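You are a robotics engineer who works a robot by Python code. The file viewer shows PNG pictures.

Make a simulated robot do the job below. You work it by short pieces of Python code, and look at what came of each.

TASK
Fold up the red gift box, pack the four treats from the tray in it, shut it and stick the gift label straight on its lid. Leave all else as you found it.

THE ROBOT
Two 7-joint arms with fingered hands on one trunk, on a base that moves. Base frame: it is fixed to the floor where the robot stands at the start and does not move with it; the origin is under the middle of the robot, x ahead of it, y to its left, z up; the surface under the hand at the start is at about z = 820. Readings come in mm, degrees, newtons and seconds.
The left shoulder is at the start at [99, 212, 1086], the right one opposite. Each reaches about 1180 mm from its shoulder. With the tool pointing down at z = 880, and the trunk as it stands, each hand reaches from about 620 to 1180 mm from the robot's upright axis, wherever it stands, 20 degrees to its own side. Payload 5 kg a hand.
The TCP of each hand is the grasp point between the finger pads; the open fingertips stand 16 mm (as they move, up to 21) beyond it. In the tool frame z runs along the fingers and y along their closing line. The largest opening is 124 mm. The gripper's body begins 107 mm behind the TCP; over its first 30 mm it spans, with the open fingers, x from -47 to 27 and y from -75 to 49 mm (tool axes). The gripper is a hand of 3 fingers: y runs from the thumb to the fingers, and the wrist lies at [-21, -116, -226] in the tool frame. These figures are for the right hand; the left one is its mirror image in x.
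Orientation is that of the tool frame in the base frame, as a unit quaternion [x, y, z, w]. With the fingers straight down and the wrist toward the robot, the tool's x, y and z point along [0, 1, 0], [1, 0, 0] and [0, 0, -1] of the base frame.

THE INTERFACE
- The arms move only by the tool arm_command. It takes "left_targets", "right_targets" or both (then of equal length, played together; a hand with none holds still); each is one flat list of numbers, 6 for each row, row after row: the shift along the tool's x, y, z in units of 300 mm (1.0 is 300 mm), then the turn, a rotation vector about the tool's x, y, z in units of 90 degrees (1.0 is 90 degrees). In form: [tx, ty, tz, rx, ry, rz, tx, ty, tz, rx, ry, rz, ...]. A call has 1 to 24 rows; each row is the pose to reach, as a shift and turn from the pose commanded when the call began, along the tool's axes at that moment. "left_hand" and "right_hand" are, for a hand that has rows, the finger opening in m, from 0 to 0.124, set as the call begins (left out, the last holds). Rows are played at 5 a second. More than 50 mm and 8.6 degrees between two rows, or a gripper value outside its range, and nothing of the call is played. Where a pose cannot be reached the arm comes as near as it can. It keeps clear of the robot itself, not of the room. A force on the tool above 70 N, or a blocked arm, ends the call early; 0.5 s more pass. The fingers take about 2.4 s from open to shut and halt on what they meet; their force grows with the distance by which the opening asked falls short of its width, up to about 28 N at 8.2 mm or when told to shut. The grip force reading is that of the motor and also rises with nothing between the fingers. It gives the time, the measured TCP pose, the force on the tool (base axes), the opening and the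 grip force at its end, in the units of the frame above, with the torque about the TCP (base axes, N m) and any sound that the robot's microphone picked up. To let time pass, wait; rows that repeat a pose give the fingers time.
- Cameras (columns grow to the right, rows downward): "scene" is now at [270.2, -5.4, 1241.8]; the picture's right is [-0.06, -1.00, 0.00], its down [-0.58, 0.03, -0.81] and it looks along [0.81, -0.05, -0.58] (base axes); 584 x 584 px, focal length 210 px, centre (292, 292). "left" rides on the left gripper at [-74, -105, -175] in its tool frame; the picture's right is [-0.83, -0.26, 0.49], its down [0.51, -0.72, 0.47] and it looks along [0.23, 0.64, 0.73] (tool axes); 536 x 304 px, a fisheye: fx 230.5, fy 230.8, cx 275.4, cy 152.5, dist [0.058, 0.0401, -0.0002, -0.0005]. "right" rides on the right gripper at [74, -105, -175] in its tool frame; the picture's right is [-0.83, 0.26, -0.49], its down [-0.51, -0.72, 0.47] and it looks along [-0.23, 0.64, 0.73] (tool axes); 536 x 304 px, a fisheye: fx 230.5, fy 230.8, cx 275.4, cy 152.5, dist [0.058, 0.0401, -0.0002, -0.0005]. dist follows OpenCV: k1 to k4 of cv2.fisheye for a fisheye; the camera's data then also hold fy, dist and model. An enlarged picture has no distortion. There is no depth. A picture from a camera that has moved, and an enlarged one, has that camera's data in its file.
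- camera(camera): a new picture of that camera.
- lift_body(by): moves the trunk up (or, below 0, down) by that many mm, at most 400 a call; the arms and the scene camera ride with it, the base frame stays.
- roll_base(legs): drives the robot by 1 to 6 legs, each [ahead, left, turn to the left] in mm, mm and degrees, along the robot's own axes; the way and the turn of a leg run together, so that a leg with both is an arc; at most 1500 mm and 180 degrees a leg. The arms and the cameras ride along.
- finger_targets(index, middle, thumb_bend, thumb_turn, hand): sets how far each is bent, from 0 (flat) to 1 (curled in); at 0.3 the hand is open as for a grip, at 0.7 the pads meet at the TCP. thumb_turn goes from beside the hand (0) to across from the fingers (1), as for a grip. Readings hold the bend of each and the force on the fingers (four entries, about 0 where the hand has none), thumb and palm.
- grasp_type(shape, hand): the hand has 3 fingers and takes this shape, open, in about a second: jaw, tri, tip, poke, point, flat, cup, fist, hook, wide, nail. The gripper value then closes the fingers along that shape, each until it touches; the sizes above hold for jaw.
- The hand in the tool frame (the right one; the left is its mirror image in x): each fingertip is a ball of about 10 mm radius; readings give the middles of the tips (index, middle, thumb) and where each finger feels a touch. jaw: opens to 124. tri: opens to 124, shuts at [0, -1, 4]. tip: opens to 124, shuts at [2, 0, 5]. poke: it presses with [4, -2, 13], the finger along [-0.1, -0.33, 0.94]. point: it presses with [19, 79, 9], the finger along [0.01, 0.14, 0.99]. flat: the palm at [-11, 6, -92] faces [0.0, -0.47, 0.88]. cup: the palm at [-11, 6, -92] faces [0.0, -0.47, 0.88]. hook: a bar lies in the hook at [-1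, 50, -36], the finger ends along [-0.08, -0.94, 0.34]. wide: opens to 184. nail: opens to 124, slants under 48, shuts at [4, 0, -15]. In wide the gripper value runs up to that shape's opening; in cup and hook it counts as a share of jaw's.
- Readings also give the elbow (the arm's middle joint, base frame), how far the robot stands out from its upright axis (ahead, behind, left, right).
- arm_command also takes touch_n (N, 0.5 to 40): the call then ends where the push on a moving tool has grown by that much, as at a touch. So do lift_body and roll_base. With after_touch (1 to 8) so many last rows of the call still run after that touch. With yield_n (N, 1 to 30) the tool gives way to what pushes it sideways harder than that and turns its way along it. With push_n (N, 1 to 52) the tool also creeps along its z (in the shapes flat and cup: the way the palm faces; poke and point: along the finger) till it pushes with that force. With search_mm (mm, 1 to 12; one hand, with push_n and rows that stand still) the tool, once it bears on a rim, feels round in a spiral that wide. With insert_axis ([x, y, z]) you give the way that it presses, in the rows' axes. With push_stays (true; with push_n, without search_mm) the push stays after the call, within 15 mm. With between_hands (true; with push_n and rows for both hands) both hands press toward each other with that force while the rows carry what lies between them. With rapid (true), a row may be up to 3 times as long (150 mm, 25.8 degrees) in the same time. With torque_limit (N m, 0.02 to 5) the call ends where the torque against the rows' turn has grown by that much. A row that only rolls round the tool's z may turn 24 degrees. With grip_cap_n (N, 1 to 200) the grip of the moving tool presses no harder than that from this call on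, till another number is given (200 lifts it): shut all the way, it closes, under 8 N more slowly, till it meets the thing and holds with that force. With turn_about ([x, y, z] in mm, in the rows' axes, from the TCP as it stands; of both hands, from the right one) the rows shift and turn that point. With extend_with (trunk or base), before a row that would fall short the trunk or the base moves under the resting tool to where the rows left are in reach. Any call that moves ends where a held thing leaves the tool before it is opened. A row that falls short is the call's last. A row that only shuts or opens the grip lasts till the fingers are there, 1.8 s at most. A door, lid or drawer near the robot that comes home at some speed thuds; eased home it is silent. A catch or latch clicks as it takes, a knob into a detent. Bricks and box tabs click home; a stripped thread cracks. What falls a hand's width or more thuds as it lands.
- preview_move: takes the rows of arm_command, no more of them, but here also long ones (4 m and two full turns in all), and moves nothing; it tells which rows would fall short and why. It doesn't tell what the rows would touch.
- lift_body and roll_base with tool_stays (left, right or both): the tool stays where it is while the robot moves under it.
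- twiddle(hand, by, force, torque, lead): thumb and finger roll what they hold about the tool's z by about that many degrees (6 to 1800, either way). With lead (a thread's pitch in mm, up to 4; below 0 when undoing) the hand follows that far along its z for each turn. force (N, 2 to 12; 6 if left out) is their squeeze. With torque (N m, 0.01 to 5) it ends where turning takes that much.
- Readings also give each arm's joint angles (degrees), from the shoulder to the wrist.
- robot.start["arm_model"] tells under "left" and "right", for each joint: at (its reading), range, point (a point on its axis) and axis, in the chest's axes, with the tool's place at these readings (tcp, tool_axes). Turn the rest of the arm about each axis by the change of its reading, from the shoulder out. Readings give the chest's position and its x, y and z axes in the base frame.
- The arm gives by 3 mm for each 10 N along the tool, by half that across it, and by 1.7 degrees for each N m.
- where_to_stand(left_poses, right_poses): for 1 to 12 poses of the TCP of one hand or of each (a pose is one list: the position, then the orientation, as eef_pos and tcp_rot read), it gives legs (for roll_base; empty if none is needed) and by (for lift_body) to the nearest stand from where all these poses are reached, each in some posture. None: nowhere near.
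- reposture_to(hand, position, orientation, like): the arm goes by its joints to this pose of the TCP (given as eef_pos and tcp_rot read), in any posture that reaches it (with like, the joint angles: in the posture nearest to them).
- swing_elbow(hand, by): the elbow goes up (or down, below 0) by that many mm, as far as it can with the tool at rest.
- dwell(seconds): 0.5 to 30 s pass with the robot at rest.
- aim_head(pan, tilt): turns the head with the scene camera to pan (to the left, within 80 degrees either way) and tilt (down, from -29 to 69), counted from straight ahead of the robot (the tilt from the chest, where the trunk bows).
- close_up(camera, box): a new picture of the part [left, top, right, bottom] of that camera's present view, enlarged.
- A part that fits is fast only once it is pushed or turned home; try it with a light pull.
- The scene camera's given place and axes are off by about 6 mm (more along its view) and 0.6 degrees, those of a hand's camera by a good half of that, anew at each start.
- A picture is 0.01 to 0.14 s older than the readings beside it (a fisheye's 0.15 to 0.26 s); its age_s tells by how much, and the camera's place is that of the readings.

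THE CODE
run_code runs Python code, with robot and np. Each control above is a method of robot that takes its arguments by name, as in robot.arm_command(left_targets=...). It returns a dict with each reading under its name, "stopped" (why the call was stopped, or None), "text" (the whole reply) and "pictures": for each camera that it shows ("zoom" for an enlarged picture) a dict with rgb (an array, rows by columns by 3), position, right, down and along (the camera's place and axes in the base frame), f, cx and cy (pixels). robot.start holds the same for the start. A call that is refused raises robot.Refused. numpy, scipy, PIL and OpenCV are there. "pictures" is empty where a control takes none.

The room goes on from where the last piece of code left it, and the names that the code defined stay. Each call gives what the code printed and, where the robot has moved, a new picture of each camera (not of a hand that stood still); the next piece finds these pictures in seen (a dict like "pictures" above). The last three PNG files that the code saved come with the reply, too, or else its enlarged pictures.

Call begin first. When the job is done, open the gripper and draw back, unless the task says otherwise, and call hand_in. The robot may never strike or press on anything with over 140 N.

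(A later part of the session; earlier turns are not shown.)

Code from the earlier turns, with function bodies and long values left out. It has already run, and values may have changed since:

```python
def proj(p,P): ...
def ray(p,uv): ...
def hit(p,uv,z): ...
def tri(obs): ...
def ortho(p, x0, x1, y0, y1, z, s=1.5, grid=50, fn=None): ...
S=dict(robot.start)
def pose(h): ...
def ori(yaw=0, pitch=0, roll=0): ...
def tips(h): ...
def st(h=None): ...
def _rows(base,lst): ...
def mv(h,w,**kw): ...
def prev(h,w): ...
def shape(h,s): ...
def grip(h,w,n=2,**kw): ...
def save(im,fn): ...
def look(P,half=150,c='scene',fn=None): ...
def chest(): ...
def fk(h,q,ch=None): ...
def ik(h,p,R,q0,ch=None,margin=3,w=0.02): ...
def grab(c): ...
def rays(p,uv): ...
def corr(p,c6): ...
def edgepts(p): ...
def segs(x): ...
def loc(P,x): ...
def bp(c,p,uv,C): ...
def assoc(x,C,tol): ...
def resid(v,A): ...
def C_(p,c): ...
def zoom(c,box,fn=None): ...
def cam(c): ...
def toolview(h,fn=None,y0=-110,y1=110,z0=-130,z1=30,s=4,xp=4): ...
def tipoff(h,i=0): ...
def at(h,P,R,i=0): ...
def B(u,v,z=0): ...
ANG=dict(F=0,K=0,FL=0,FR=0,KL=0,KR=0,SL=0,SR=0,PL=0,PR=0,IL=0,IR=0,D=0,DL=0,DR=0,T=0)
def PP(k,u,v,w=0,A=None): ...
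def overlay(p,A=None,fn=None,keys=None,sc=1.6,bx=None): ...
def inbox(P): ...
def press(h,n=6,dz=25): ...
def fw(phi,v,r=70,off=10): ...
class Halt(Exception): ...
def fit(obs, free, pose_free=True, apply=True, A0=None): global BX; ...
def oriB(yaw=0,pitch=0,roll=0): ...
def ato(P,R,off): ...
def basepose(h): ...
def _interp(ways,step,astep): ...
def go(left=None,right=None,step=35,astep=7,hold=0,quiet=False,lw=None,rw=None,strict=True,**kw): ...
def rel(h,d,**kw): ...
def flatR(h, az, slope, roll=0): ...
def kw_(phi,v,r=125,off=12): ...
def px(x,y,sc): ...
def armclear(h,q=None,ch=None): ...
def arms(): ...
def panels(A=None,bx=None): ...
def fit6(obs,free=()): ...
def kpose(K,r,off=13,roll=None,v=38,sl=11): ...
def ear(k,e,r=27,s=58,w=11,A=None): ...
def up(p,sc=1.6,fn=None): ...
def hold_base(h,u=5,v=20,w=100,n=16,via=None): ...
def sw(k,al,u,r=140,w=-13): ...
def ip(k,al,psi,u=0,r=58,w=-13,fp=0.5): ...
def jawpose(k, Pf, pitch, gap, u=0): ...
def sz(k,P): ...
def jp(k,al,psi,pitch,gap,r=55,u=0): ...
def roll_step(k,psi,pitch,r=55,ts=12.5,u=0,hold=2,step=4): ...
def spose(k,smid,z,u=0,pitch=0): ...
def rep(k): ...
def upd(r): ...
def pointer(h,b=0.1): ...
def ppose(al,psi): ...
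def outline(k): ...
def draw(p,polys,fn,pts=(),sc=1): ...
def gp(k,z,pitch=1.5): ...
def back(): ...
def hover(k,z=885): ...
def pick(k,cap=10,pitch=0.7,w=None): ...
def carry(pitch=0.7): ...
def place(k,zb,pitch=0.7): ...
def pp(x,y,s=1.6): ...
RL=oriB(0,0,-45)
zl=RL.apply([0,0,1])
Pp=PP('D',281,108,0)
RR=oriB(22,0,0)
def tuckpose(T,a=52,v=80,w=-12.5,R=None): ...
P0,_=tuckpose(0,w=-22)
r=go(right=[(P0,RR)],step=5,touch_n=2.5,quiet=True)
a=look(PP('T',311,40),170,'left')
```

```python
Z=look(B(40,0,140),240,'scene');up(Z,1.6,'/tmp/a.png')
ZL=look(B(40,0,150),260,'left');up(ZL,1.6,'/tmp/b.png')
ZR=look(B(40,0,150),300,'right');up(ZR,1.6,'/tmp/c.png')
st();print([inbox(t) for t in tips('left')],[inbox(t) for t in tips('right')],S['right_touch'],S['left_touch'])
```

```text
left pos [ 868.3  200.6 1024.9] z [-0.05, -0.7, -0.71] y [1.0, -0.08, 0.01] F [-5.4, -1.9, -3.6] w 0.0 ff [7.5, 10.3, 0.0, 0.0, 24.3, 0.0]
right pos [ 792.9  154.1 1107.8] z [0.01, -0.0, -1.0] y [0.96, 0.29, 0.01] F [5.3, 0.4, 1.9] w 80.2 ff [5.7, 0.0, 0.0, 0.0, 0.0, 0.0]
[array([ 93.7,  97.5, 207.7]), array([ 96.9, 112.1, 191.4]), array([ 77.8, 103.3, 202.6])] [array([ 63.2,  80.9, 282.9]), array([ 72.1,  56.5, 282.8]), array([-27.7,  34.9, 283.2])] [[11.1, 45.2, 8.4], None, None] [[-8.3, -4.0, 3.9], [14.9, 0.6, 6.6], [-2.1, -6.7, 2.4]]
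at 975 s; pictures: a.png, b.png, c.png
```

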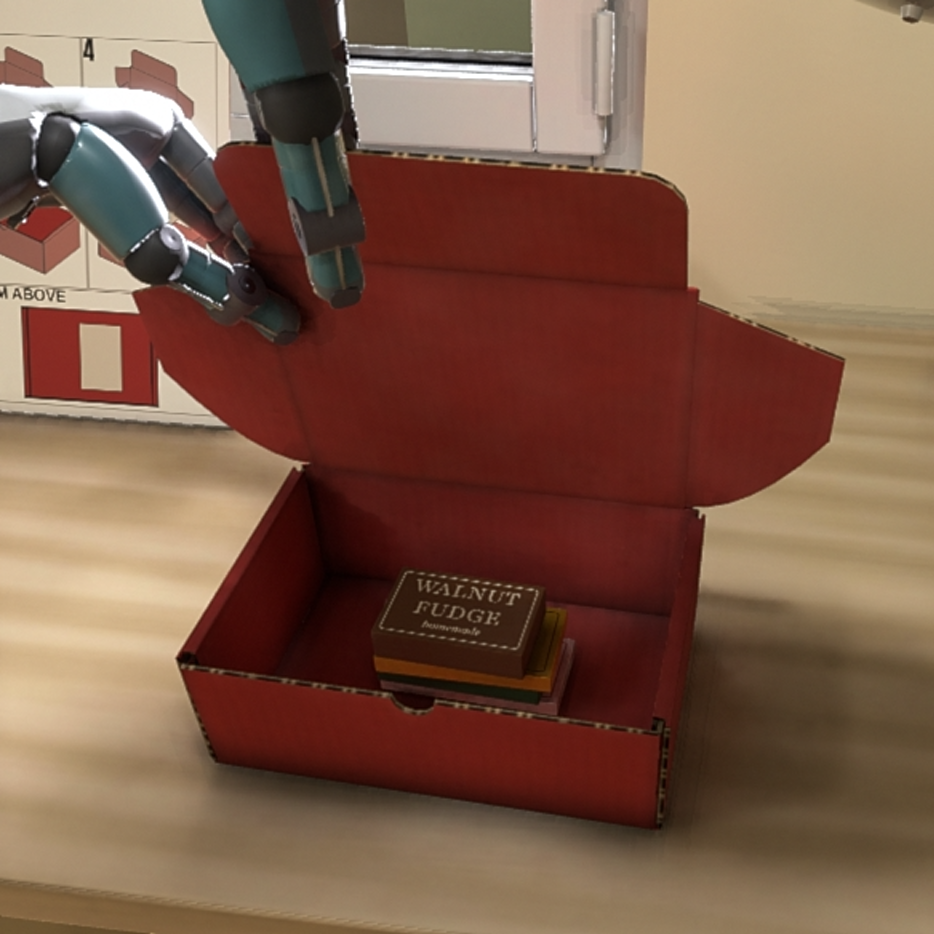

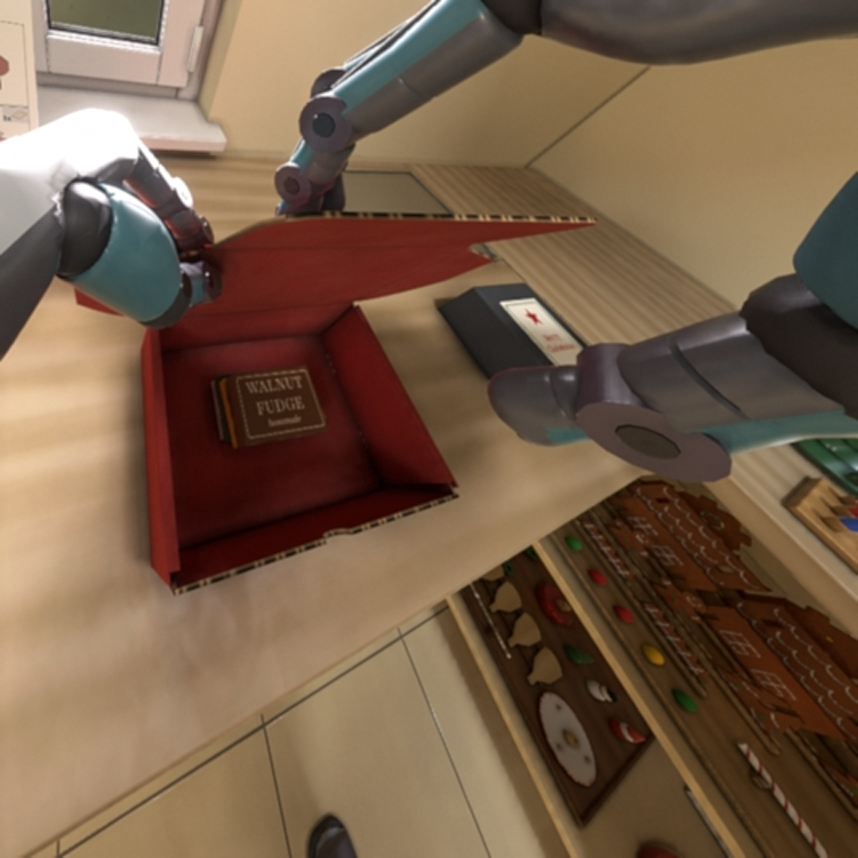

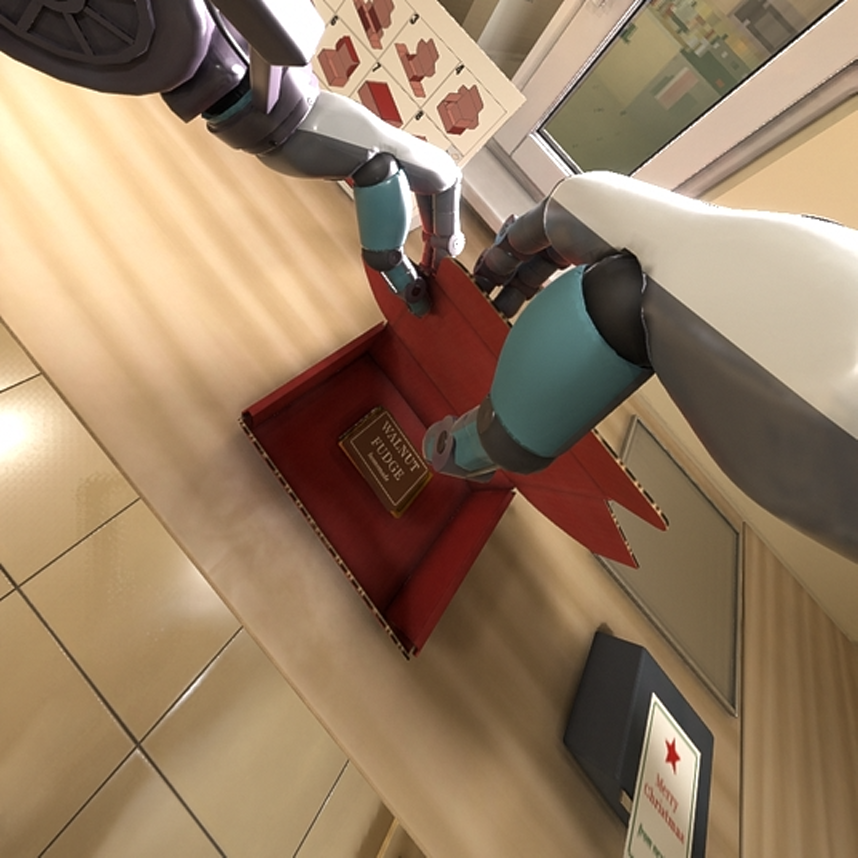

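```python
obs=[(Z,1.6,[('F',-159.5,119,181,662),('F',-159.5,-119,660,732),('B',-79,121,216,761),('B',-79,-121,660,827),('D',313,-111,699,288),('D',160,111,309,464),('D',160,-111,686,507),('DL',281,183,133,291),('DR',281,-183,844,359),('T',387,-88,640,175),('T',387,88,250,143)]),
(ZR,1.6,[('F',-159.5,119,242,420),('F',-159.5,-119,408,658),('D',313,-111,607,500),('DR',281,-183,638,567),('T',387,-88,667,523)]),
(ZL,1.6,[('F',-159.5,-119,458,494),('F',-159.5,119,176,591),('T',387,-88,590,220)])]
fit(obs,['F','K','D','T','DL'])
overlay(Z,fn='/tmp/a.png')
print([inbox(t) for t in tips('left')],[inbox(t) for t in tips('right')],inbox(PP('T',311,100)),inbox(PP('T',387,100)))
```

```text
BX [784.6 106.2  -9.5] {'F': 84.7, 'K': 85.7, 'D': 14.9, 'T': 13.5, 'DL': -0.7} res [2.1 0.8 0.4 1.3 2.9 3.9 1.6 0.8 1.1 1.9 4.3 1.8 4.6 3.7 1.8 4.  0.8 0.7 2.1]
[array([ 70. ,  98.5, 207.7]), array([ 71.9, 113.3, 191.4]), array([ 53.7, 102.9, 202.6])] [array([ 41. ,  79.4, 282.9]), array([ 51.9,  55.7, 282.8]), array([-45.7,  25.8, 283.2])] [ 56.4 100.  232.7] [ 25.5 100.  302.1]
at 975 s; pictures: a.png
```

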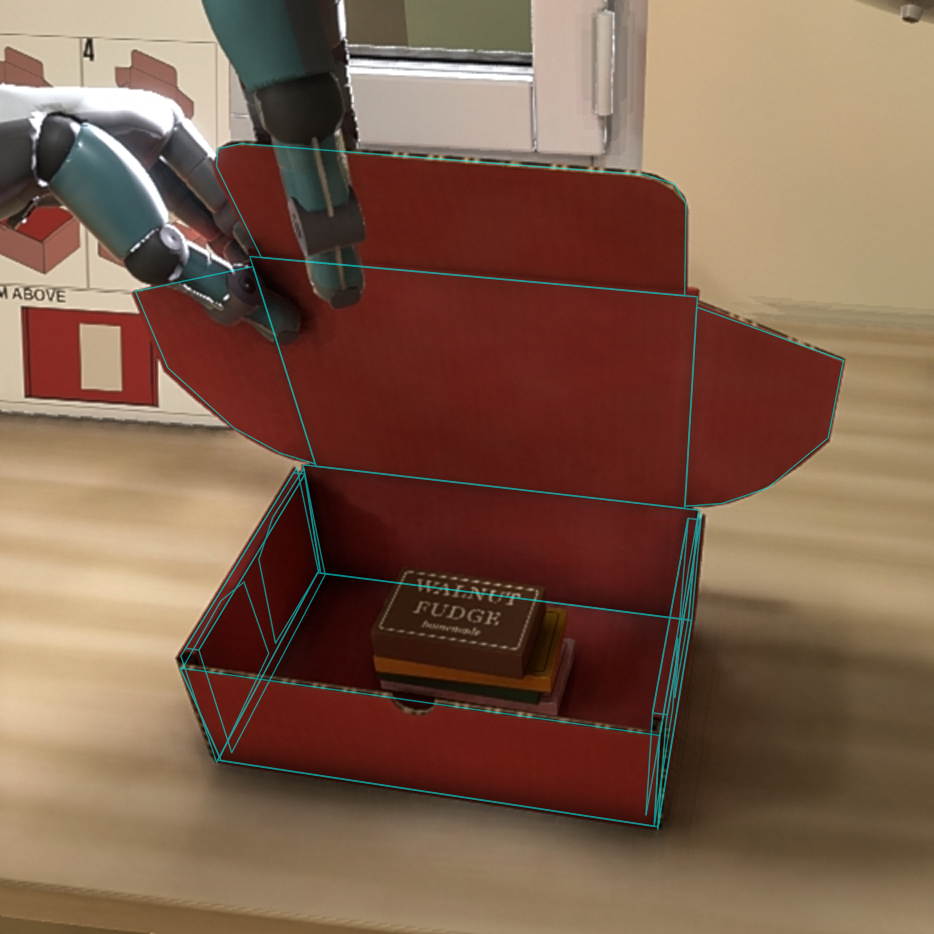

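```python
rel('right',(45,-5,3),step=6,quiet=True)
st('left')
for i in range(8):
    rel('left',(0.8,0,-1.2),quiet=True,hold=2)
    f=np.array(S['left_mean force']);print(i,f,pose('left')[0])
    if f[2]>7: break
Z=look(B(40,0,140),240,'scene');overlay(Z,{'D':6,'T':0},fn='/tmp/a.png')
ZL=look(B(40,0,150),260,'left');overlay(ZL,{'D':6,'T':0},fn='/tmp/b.png')
```

```text
left pos [ 869.7  202.4 1024.9] z [-0.05, -0.7, -0.71] y [1.0, -0.08, 0.01] F [0.9, 0.7, -2.0] w 0.0 ff [12.0, 7.0, 0.1, 0.0, 18.6, 0.1]
0 [ 0.7  0.7 -1. ] [ 869.8  202.1 1023.1]
1 [-0.2  0.2 -1.6] [ 871.6  202.3 1024. ]
2 [0.4 0.2 1.5] [ 871.6  202.3 1023.8]
3 [-0.2 -0.9  4.3] [ 872.3  202.3 1022. ]
4 [ 0.  -0.3  5.5] [ 872.7  202.2 1022.3]
  OFF left 5.2 0.4
5 [-0.1 -1.1  7.2] [ 873.1  202.9 1023.3]
at 982 s; pictures: scene, right, left, a.png, b.png
```

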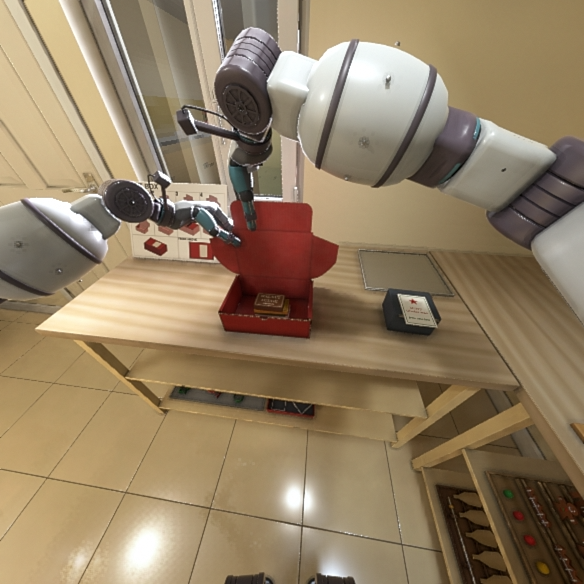

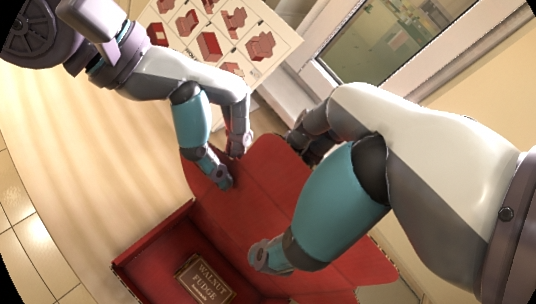

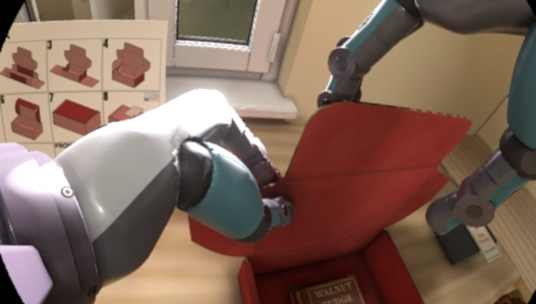

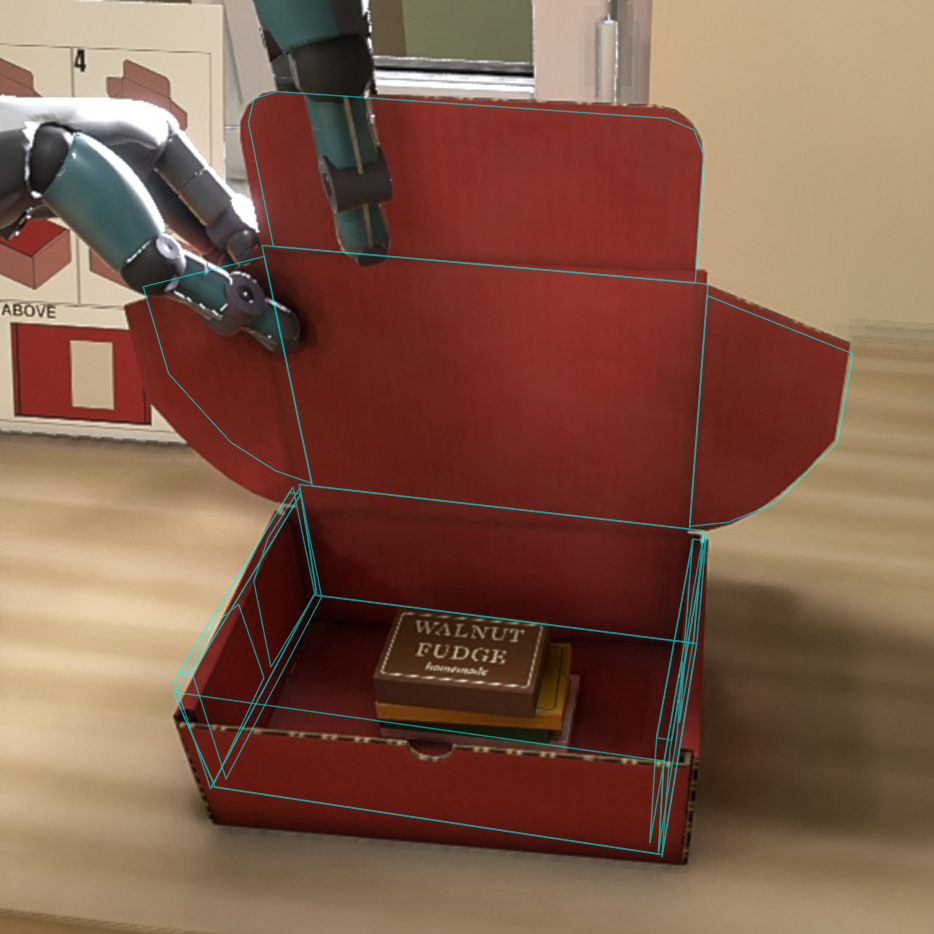

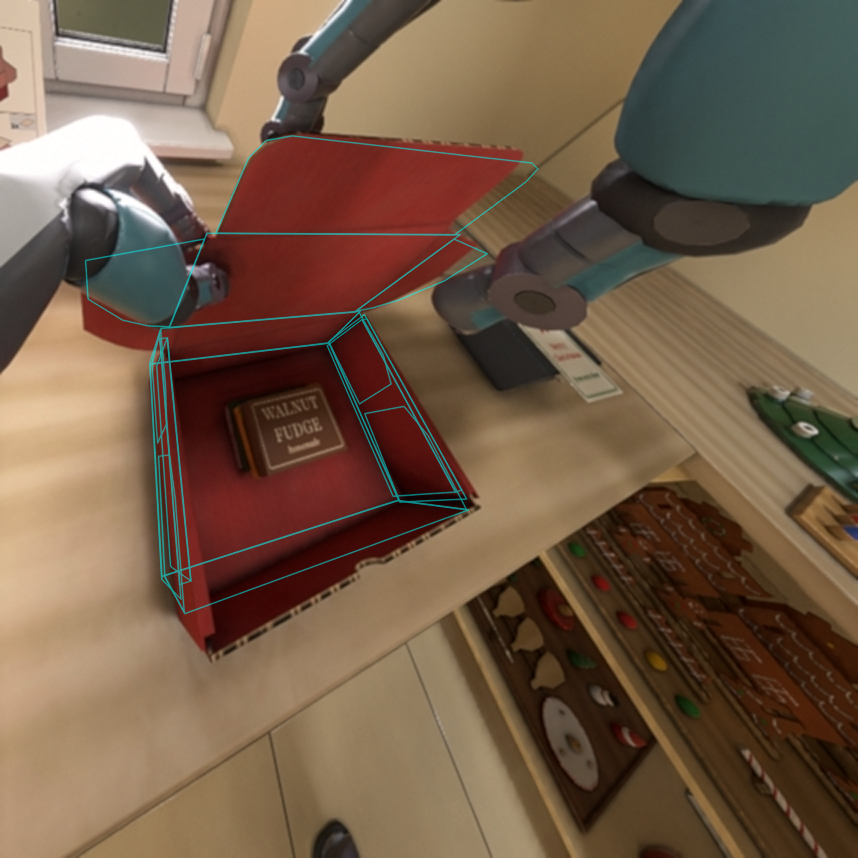

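```python
ANG['DL']=0
obs=[(Z,1.6,[('F',-159.5,119,178,721),('F',-159.5,-119,690,762),('B',-79,121,214,822),('B',-79,-121,686,863),('D',313,-111,708,271),('D',160,111,298,506),('D',160,-111,690,530),('DL',281,183,124,306),('DR',281,-183,849,343),('T',387,-88,662,106),('T',387,88,275,91)]),
(ZL,1.6,[('F',-159.5,-119,479,507),('F',-159.5,119,212,659),('T',387,-88,515,149)])]
fit(obs,['F','K','D','T'])
RR=oriB(22,0,0)
def tuckpose(T,a=52,v=87,w=-12.5,R=None):
    R=R or RR
    return (PP('T',311+a,v,w,{'T':T})-R.apply([9,50,5]),R)
print([inbox(t) for t in tips('left')],[inbox(t) for t in tips('right')])
for T in (0,10,20,30,40,50):
    go(right=[tuckpose(T)],quiet=True,step=6,hold=2)
    print(T,'FR',S['right_mean force'],S['right_finger forces'][:2],'FL',S['left_mean force'])
a=look(PP('T',311,40),200,'left');overlay(a,{'T':50},fn='/tmp/b.png',sc=1.2)
a=look(B(40,0,140),240,'scene');overlay(a,{'T':50},fn='/tmp/c.png',sc=1.3)
```

```text
BX [771.4 102.4  -5. ] {'F': 86.1, 'K': 84.2, 'D': 4.1, 'T': -2.9} res [1.7 0.9 0.8 1.  1.4 0.6 2.1 1.1 0.2 1.8 0.8 0.9 0.4 1.7]
[array([ 97.9, 102.3, 203.8]), array([ 97.7, 116.4, 190.4]), array([ 80.2, 104.6, 202.4])] [array([101.4,  78.7, 285.7]), array([112.1,  55. , 285.4]), array([ 12.5,  32.3, 286.4])]
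0 FR [0.25, -0.3, 0.09] [0.0, 0.0] FL [-0.06, -0.22, 6.18]
10 FR [2.25, -0.5, -0.86] [2.4, 0.0] FL [-3.49, 0.34, 6.49]
20 FR [3.97, -0.45, -0.69] [3.9, 0.0] FL [-5.93, 0.69, 7.72]
30 FR [5.38, -0.21, -0.05] [5.1, 0.0] FL [-8.64, 0.23, 7.68]
40 FR [5.56, 0.9, 0.83] [5.2, 0.0] FL [-8.42, -0.89, 7.65]
50 FR [6.86, 0.82, 1.61] [6.3, 0.0] FL [-10.88, 0.04, 7.63]
at 990 s; pictures: scene, right, left, b.png, c.png
```

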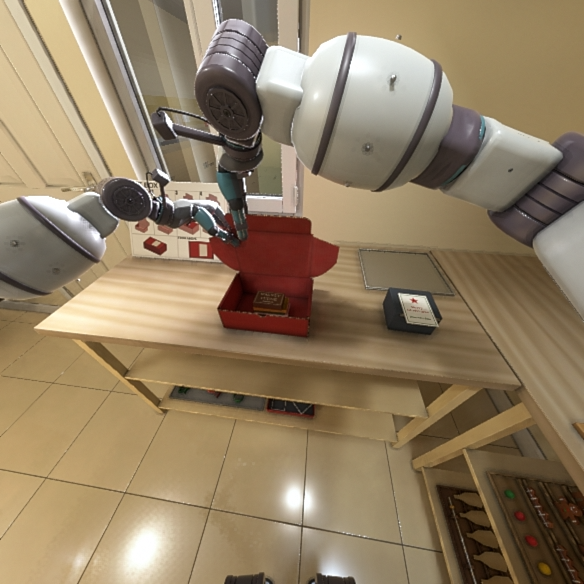

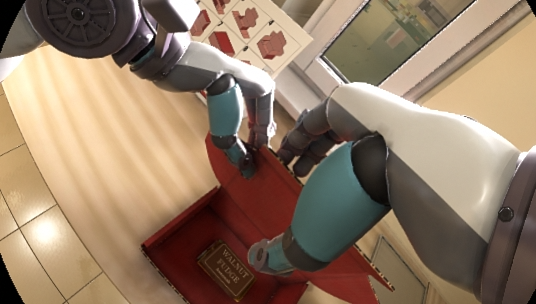

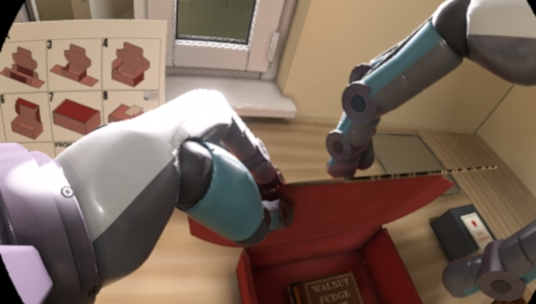

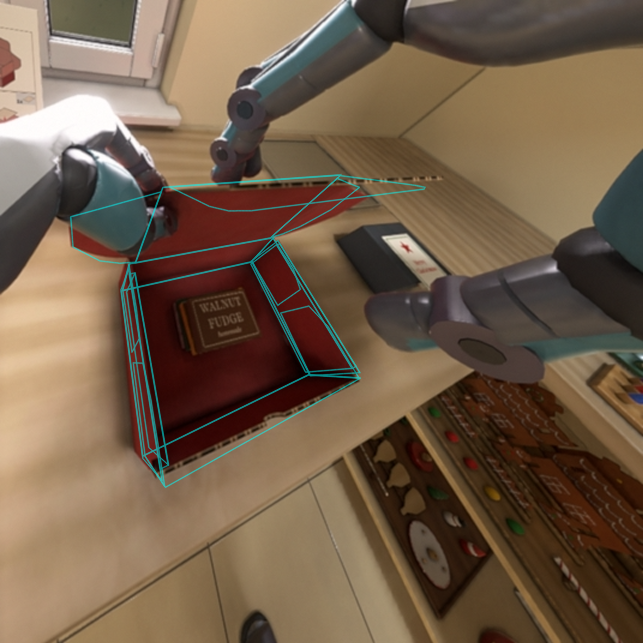

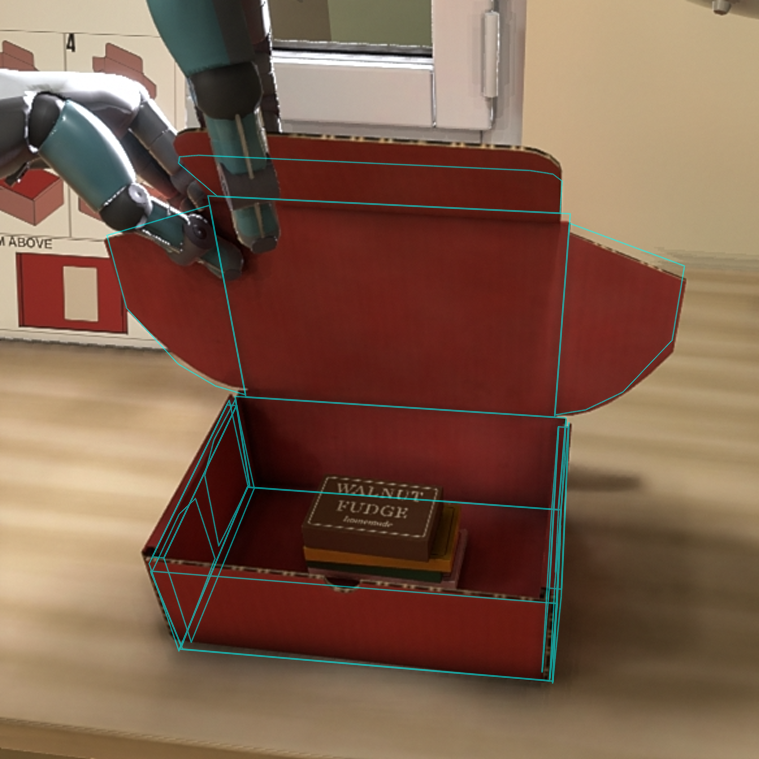

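```python
ANG['D']=6.5
for T in (57,66,75,84):
    go(right=[tuckpose(T,a=54)],quiet=True,step=6,hold=2)
    print(T,'FR',S['right_mean force'],S['right_finger forces'][:2],'FL',S['left_mean force'],S['right_touch'][0])
a=look(PP('T',311,40),200,'left');overlay(a,{'T':84},fn='/tmp/b.png',sc=1.2)
a=look(B(40,0,140),240,'scene');overlay(a,{'T':84},fn='/tmp/c.png',sc=1.3)
```

```text
57 FR [5.59, 0.14, 2.42] [5.3, 0.1] FL [-8.59, -0.27, 7.11] [12.4, 48.0, 13.6]
66 FR [4.06, -0.31, 3.98] [5.0, 0.0] FL [-6.64, -0.48, 7.04] [12.7, 51.9, 15.8]
75 FR [2.83, -0.77, 4.0] [4.7, 0.0] FL [-6.18, -0.48, 6.64] [14.4, 53.1, 15.1]
84 FR [1.92, -0.77, 3.85] [4.0, 0.0] FL [-4.35, -0.91, 7.1] [14.3, 53.6, 15.8]
at 994 s; pictures: scene, right, b.png, c.png
```

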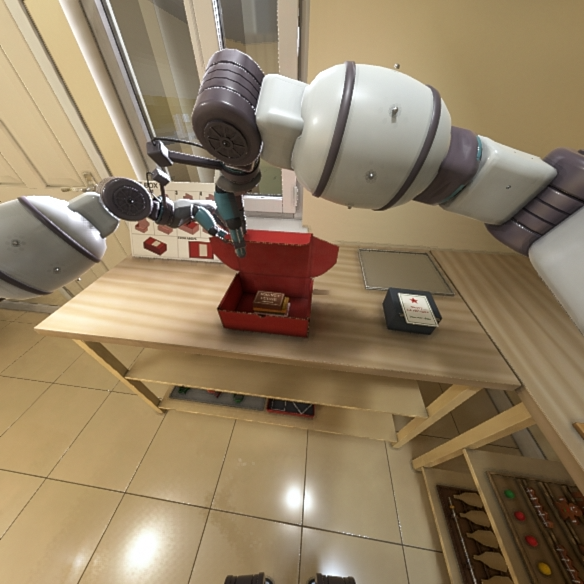

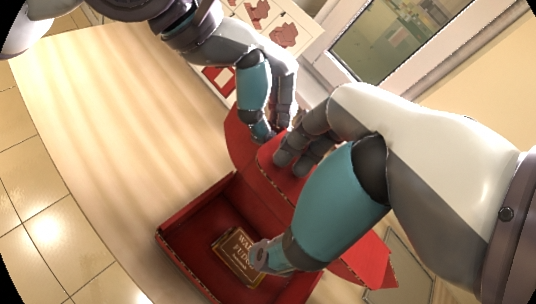

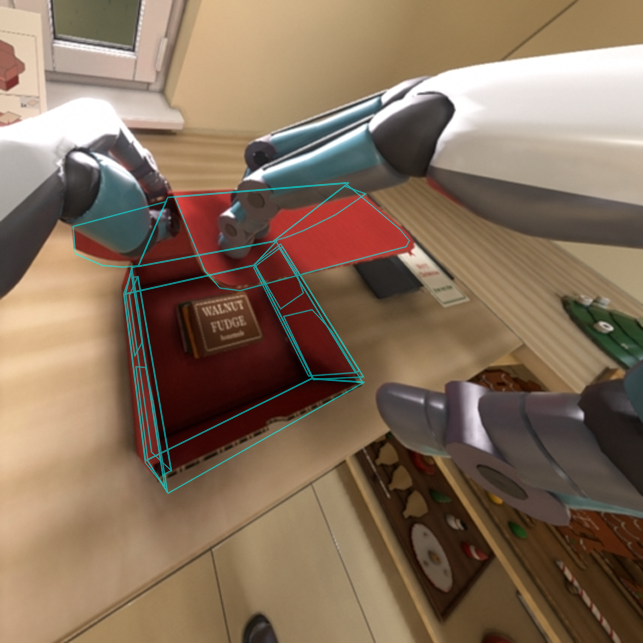

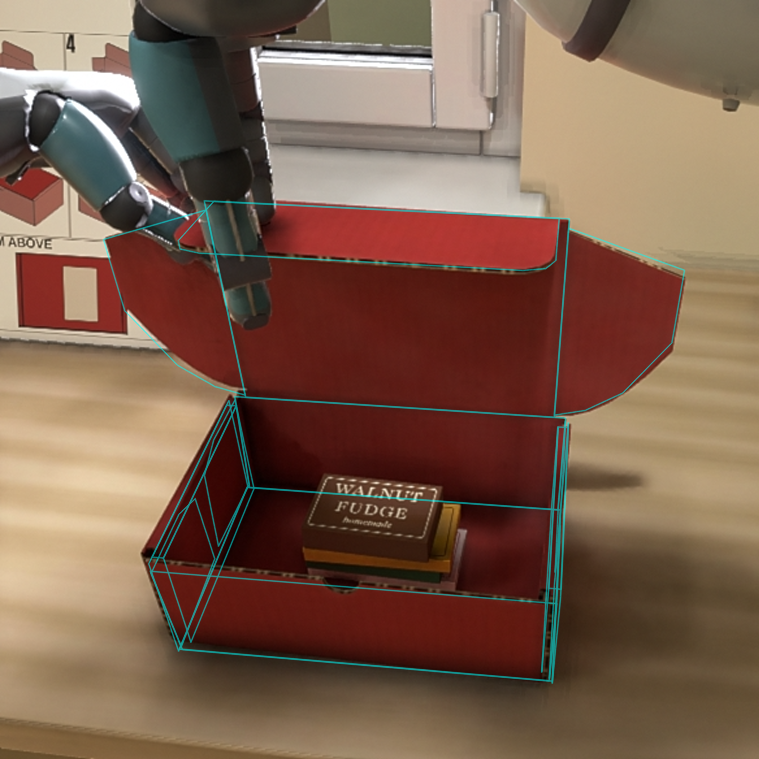

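```python
for T in (93,102,110):
    go(right=[tuckpose(T,a=54)],quiet=True,step=6,hold=2)
    print(T,'FR',S['right_mean force'],S['right_finger forces'][:2],'FL',S['left_mean force'],S['right_touch'][0])
a=look(B(40,0,140),240,'scene');overlay(a,{'T':110},fn='/tmp/a.png',sc=1.3)
for T in (100,90,80,70,55):
    go(right=[tuckpose(T,a=54)],quiet=True,step=6,hold=2)
    print(T,'FR',S['right_mean force'],S['right_finger forces'][:2],'FL',S['left_mean force'])
rel('right',(0,0,30),quiet=True)
go(right=[(pose('right')[0]+[-70,-120,10],ori(35)),((720,-220,1080),ori(50))],quiet=True)
Z=look(B(40,0,140),240,'scene');overlay(Z,{'T':75},fn='/tmp/b.png')
ZL=look(B(40,0,150),260,'left');overlay(ZL,{'T':75},fn='/tmp/c.png')
```

```text
93 FR [1.62, -0.13, 4.87] [0.2, 4.8] FL [-3.57, -1.09, 6.46] None
102 FR [0.77, -0.01, 4.22] [0.1, 3.3] FL [-2.47, -1.5, 6.6] None
110 FR [0.23, -0.54, 4.66] [0.0, 3.8] FL [-1.43, -1.9, 6.38] None
100 FR [-0.77, 0.07, 2.5] [0.0, 2.8] FL [-0.04, -1.84, 7.19]
90 FR [-1.2, 0.21, 1.55] [0.0, 1.8] FL [0.88, -2.36, 7.14]
80 FR [-0.18, -0.31, 1.22] [1.3, 0.0] FL [0.6, -1.88, 7.49]
70 FR [0.3, 0.22, -0.07] [0.4, 0.1] FL [-0.47, -0.9, 8.48]
55 FR [0.42, -0.25, -0.04] [0.0, 0.0] FL [0.33, -0.31, 8.65]
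at 1006 s; pictures: scene, right, a.png, b.png, c.png
```

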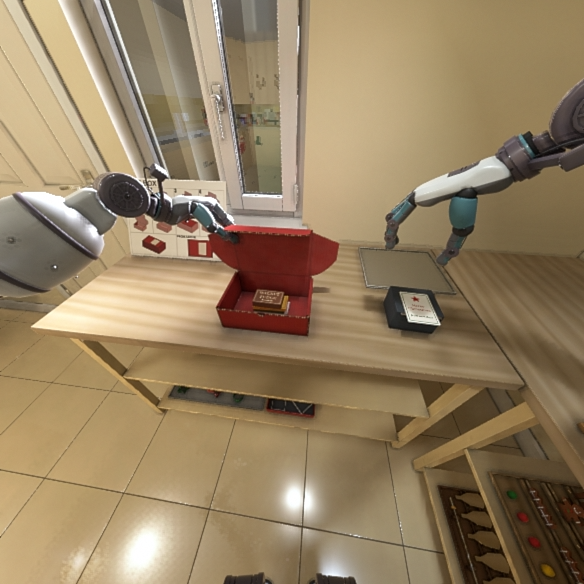

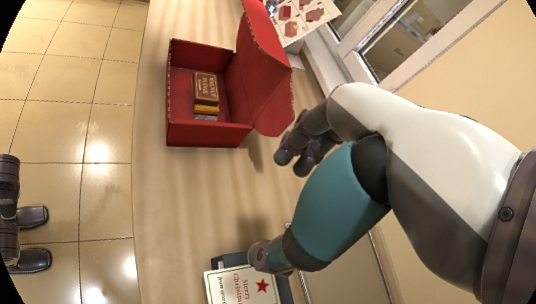

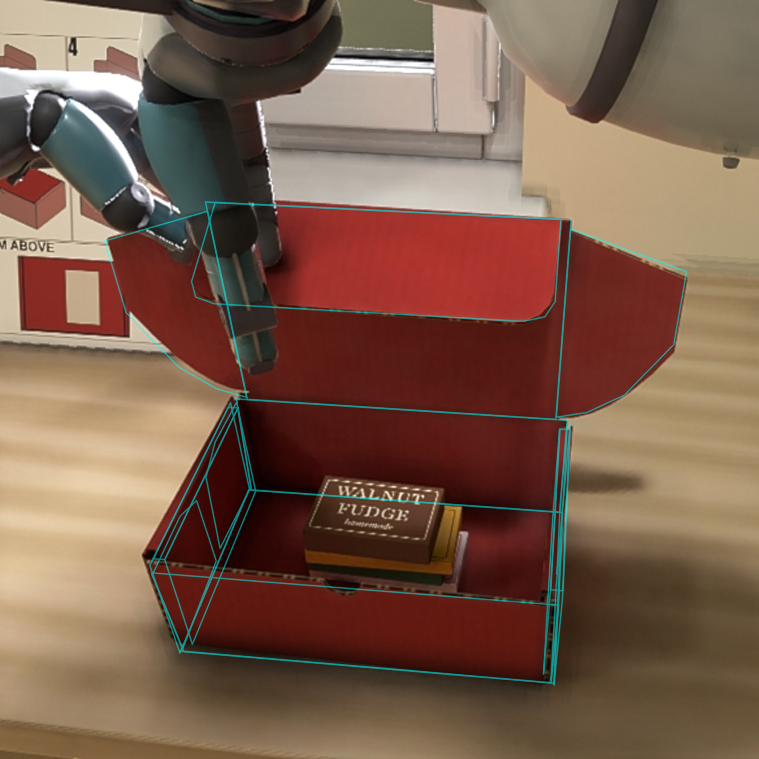

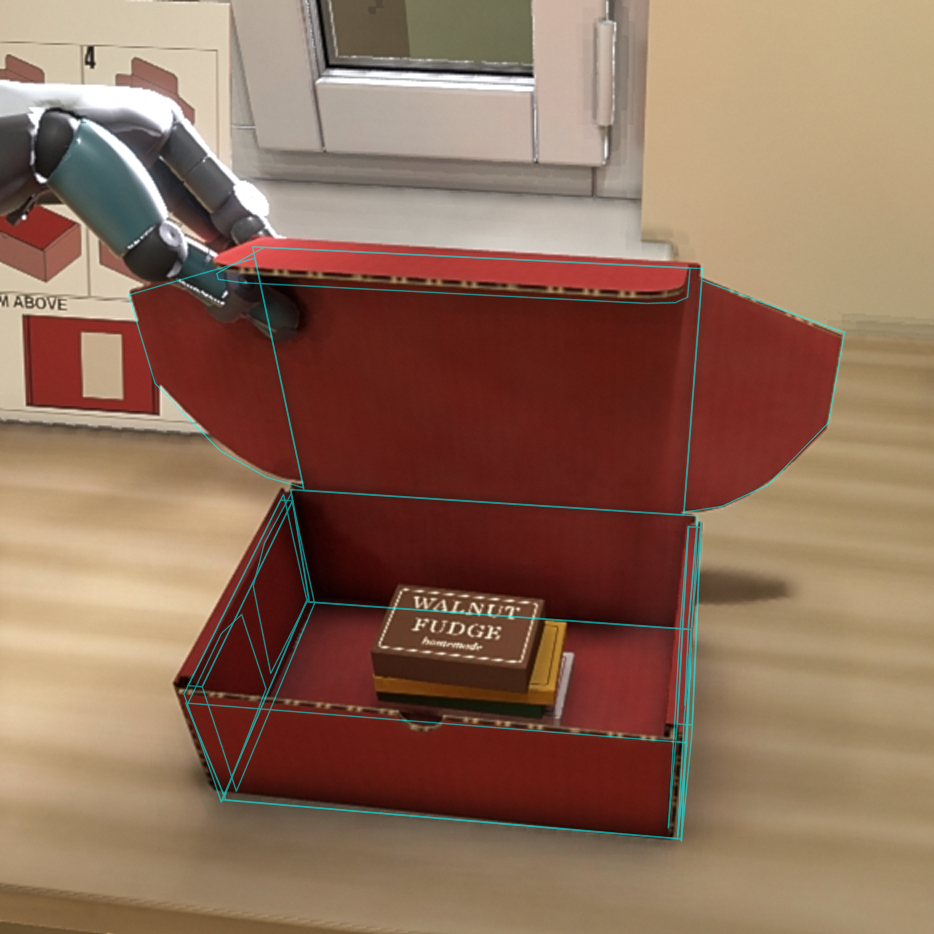

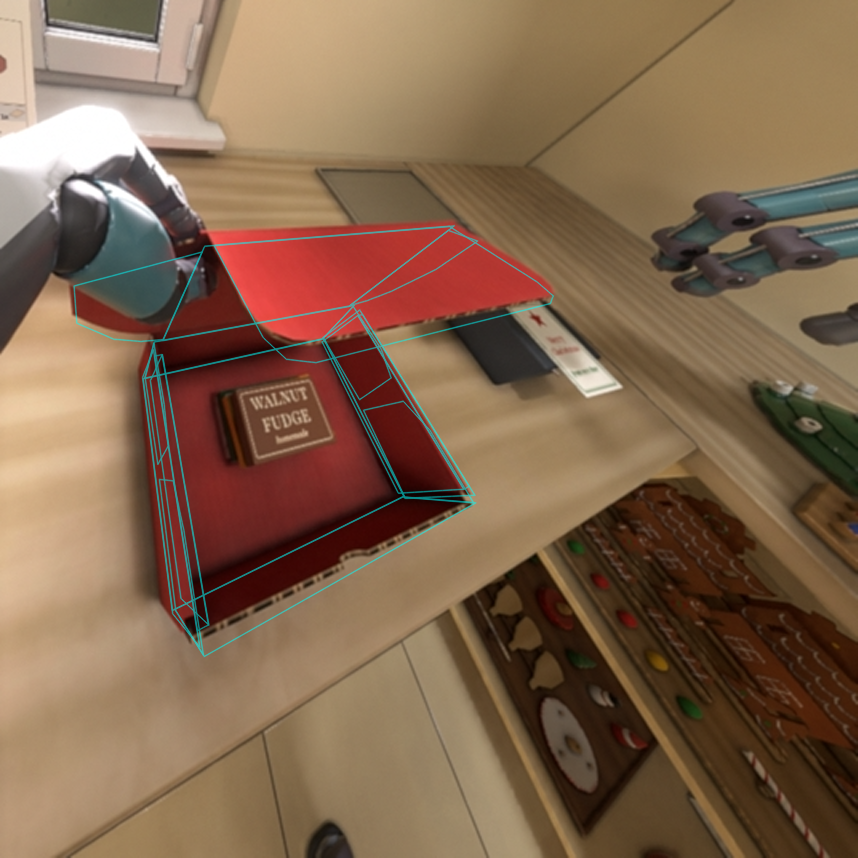

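```python
rel('left',(0,0,6),quiet=True,hold=1)
grip('left',34,n=4)
p,R=basepose('left')
go(left=[(p-zl*110,R)],quiet=True,step=12)
go(left=[((720,380,1030),ori(-40))],quiet=True)
Z=look(B(40,0,140),240,'scene');up(Z,1.6,'/tmp/a.png')
ZL=look(B(40,0,150),300,'left');up(ZL,1.6,'/tmp/b.png')
ZR=look(B(40,0,150),300,'right');up(ZR,1.6,'/tmp/c.png')
```

```text
at 1014 s; pictures: scene, left, a.png, b.png, c.png
```

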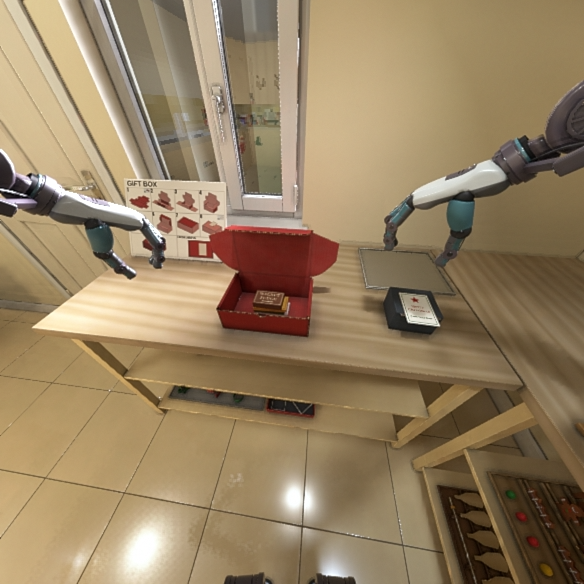

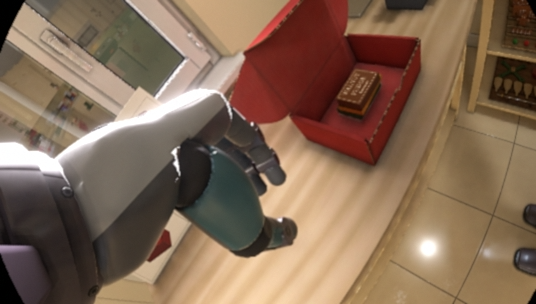

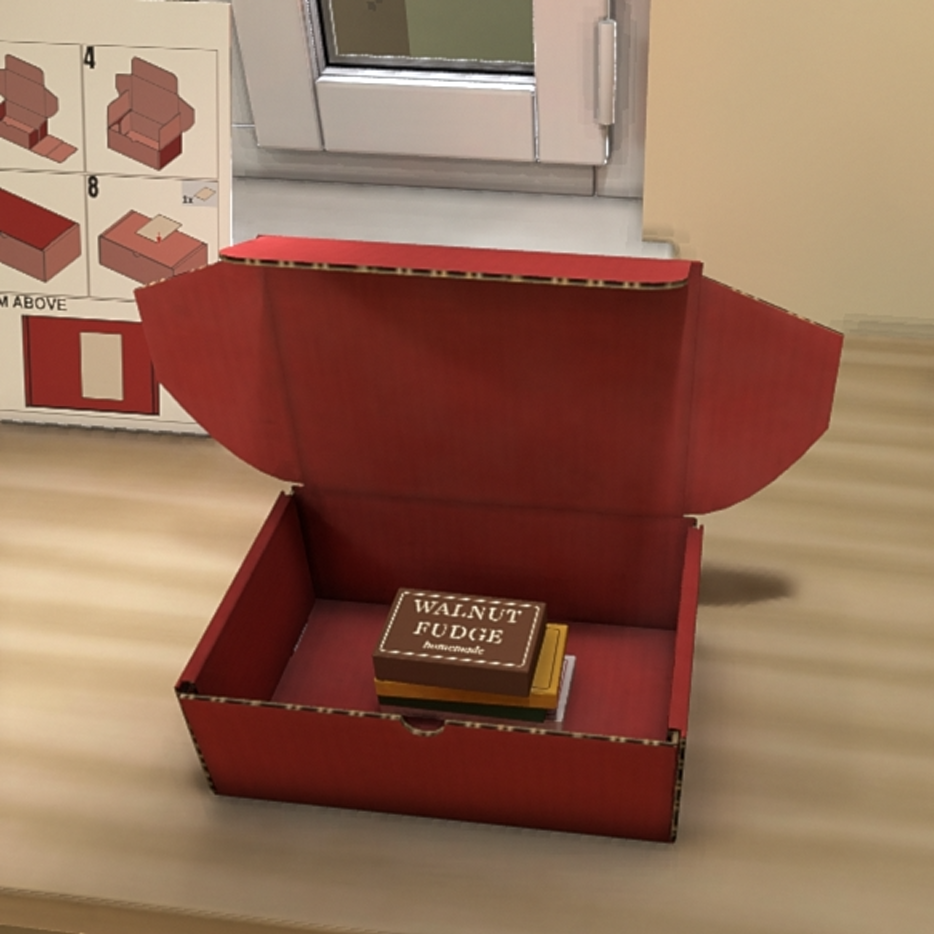

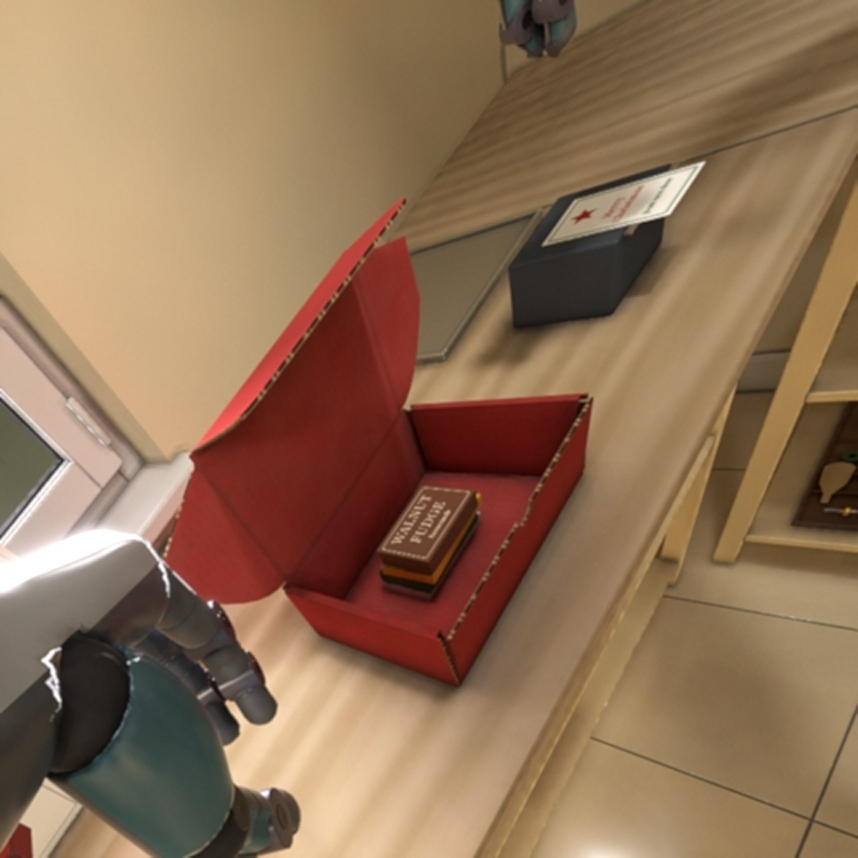

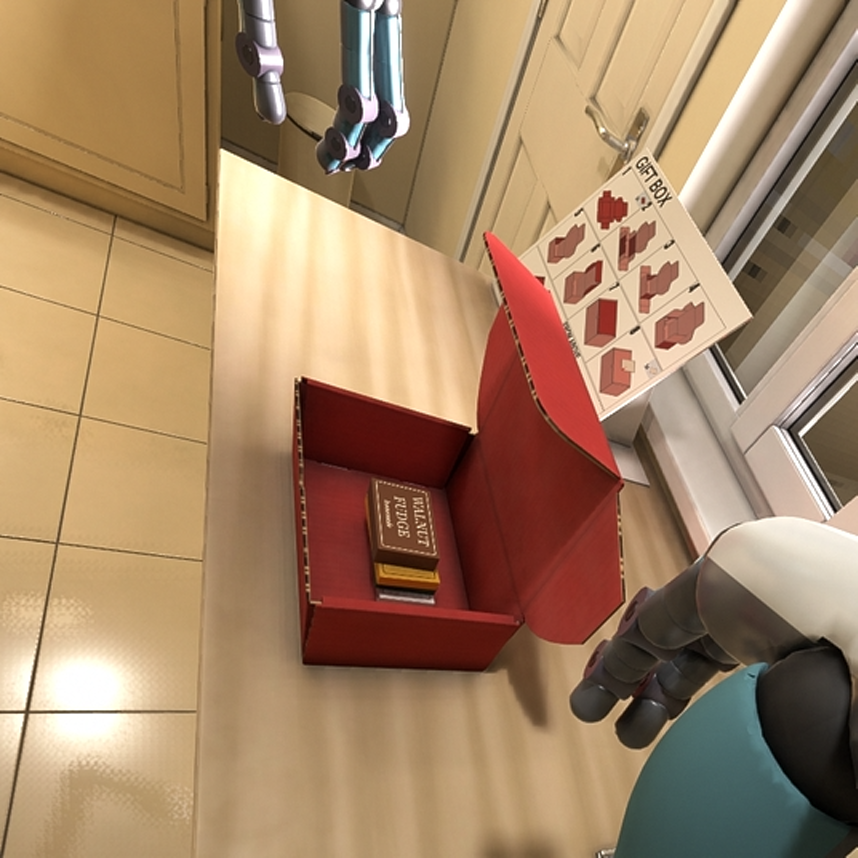

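```python
obs=[(Z,1.6,[('F',-159.5,119,179,692),('F',-159.5,-119,678,743),('B',-79,121,214,794),('B',-79,-121,674,841),('D',313,-111,702,263),('D',160,111,302,486),('D',160,-111,686,514),('DL',281,183,135,291),('DR',281,-183,843,335),('T',387,-88,650,285),('T',387,88,240,262)]),
(ZL,1.6,[('F',-159.5,-119,590,399),('F',-159.5,119,447,641),('B',-79,122,459,685),('B',79,122,320,634),('DR',281,-183,405,237),('D',313,111,192,455),('T',387,-88,402,203)]),
(ZR,1.6,[('F',-159.5,119,298,380),('F',-159.5,-119,312,603),('B',-79,-122,303,663),('B',79,-122,487,670),('D',313,-111,623,482),('T',387,88,486,236)])]
fit(obs,['F','K','D','T'])
def dustpose(k,th,r=52,s=66,w=-12.5,wd=40,lean=50,yaw=0):
    sg=1 if k=='L' else -1
    R=oriB(-sg*yaw,0,-sg*lean)
    return (PP('D'+k,160+s,sg*(111+r),w,{'D'+k:th})-R.apply([-9*sg,wd/2+10,5]),R)
for yaw in (0,):
  for th in (0,50,105):
    P,R=dustpose('R',th);q,e,ea=ik('right',P,R,S['right_joint angles']);print('R',th,inbox(P),q,round(e,1),fk('right',q)[2].round(0) if 0 else '')
    P,R=dustpose('L',th);print('L',ik('left',P,R,S['left_joint angles']))
for v,h in ((-55,'left'),(55,'right')):
    P=PP('F',-78-58,v,0);print(h,P,ik(h,P,oriB(0),S[h+'_joint angles']))
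```

```text
BX [774.3 104.8  -6.4] {'F': 86.0, 'K': 82.8, 'D': 6.9, 'T': 790.8} res [2.1 0.5 1.2 0.7 0.4 2.2 1.9 1.6 0.9 2.8 1.  3.3 4.5 1.1 1.8 4.2 0.8 1.1 2.9 3.  1.9 2.8 0.5 3. ]
R 0 [  71.1 -172.6  146.1] [ 81.3  57.  -48.4 118.1  59.1 -46.8  79.7] 0.0 
L (array([ 85.6,  61.6, -49.5,  99.3, 101.2, -45.5,  32.4]), np.float64(0.0016961538403359093), np.float64(0.0012678843298006206))
R 50 [  26.8 -163.6  146.3] [ 76.9  57.8 -44.9 124.7  54.8 -49.5  84.4] 0.0 
L (array([ 83.7,  66.9, -50.4, 106.7, 101. , -41.9,  35.6]), np.float64(0.0022640918923336603), np.float64(0.001699536411594111))
R 105 [   5.2 -119.2  146.4] [ 73.9  50.8 -41.8 127.6  48.4 -56.9  87.3] 0.0 
L (array([ 82.8,  66.6, -50.5, 112.9,  93.2, -40.4,  44.8]), np.float64(0.0037843560189225684), np.float64(0.002610637462214542))
left [686.7  59.2 880.9] (array([  88.8,   35.9,  -62.5,  131.6,   36.2, -100.9,   68.4]), np.float64(0.00692361500852656), np.float64(0.0036193390003411577))
right [698.8 168.5 880.9] (array([ 102.9,   16. ,  -78.8,  117.5,   37.6, -109.4,   93.6]), np.float64(0.0069135559448661845), np.float64(0.003870919972708226))
at 1014 s; pictures: none, as the robot has not moved
```

```python
ANG['T']=70.8
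def fwall(h,v,a=58):
    R=oriB(0,-ANG['F']+90-4)
    return (PP('F',-78-a,v,0)-R.apply([0,-1.5,4.5]),R)
Pw,Rw=fwall('left',-55);print(inbox(Pw))
go(left=[((700,200,1000),ori(-20)),(Pw+[0,0,70],Rw)],lw=34,quiet=True)
r=go(left=[(Pw,Rw)],step=5,touch_n=2.5,quiet=True);print(r['stopped'])
st('left');print([inbox(t) for t in tips('left')])
P,R=dustpose('R',0,w=-22);zr=R.apply([0,0,1])
go(right=[(P-zr*120+[-40,0,0],R),(P-zr*90,R)],rw=40,quiet=True)
r=go(right=[(P,R)],step=5,touch_n=2.5,quiet=True);print(r['stopped'])
st('right');print([inbox(t) for t in tips('right')]);arms()
a=look(PP('DR',230,-150),150,'right');overlay(a,fn='/tmp/a.png',sc=1.2)
a=look(Pw,150,'left');overlay(a,fn='/tmp/b.png',sc=1.2)
```

```text
[-80.5 -55.   64.9]
None
left pos [688.3  58.  884. ] z [0.0, -0.0, -1.0] y [0.99, -0.11, 0.0] F [0.4, -1.1, 0.5] w 35.0 ff [0.0, 0.0, 0.0, 0.1, 0.0, 0.1]
[array([-54.1, -64.7,  59.1]), array([-52.8, -39.9,  58.4]), array([-108.1,  -56.1,   59.9])]
None
right pos [833.7 -74.8 969.6] z [0.09, 0.76, -0.64] y [0.99, -0.12, 0.0] F [-0.2, -0.1, -0.6] w 39.7 ff [0.0, 0.0, 0.1, 0.1, 0.0, 0.0]
[array([ 108.2, -162.7,  152.8]), array([ 109.1, -178.2,  134.5]), array([  48.1, -168.5,  146.8])]
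left q [98.1, 38.8, -71.8, 131.5, 40.5, -96.3, 74.9] elbow [522.8, 520.0, 1009.9] clear table/disp (167, 360)
right q [98.4, 61.5, -69.3, 117.0, 59.3, -38.1, 87.2] elbow [406.4, -579.0, 1069.6] clear table/disp (173, 126)
at 1029 s; pictures: scene, right, left, a.png, b.png
```

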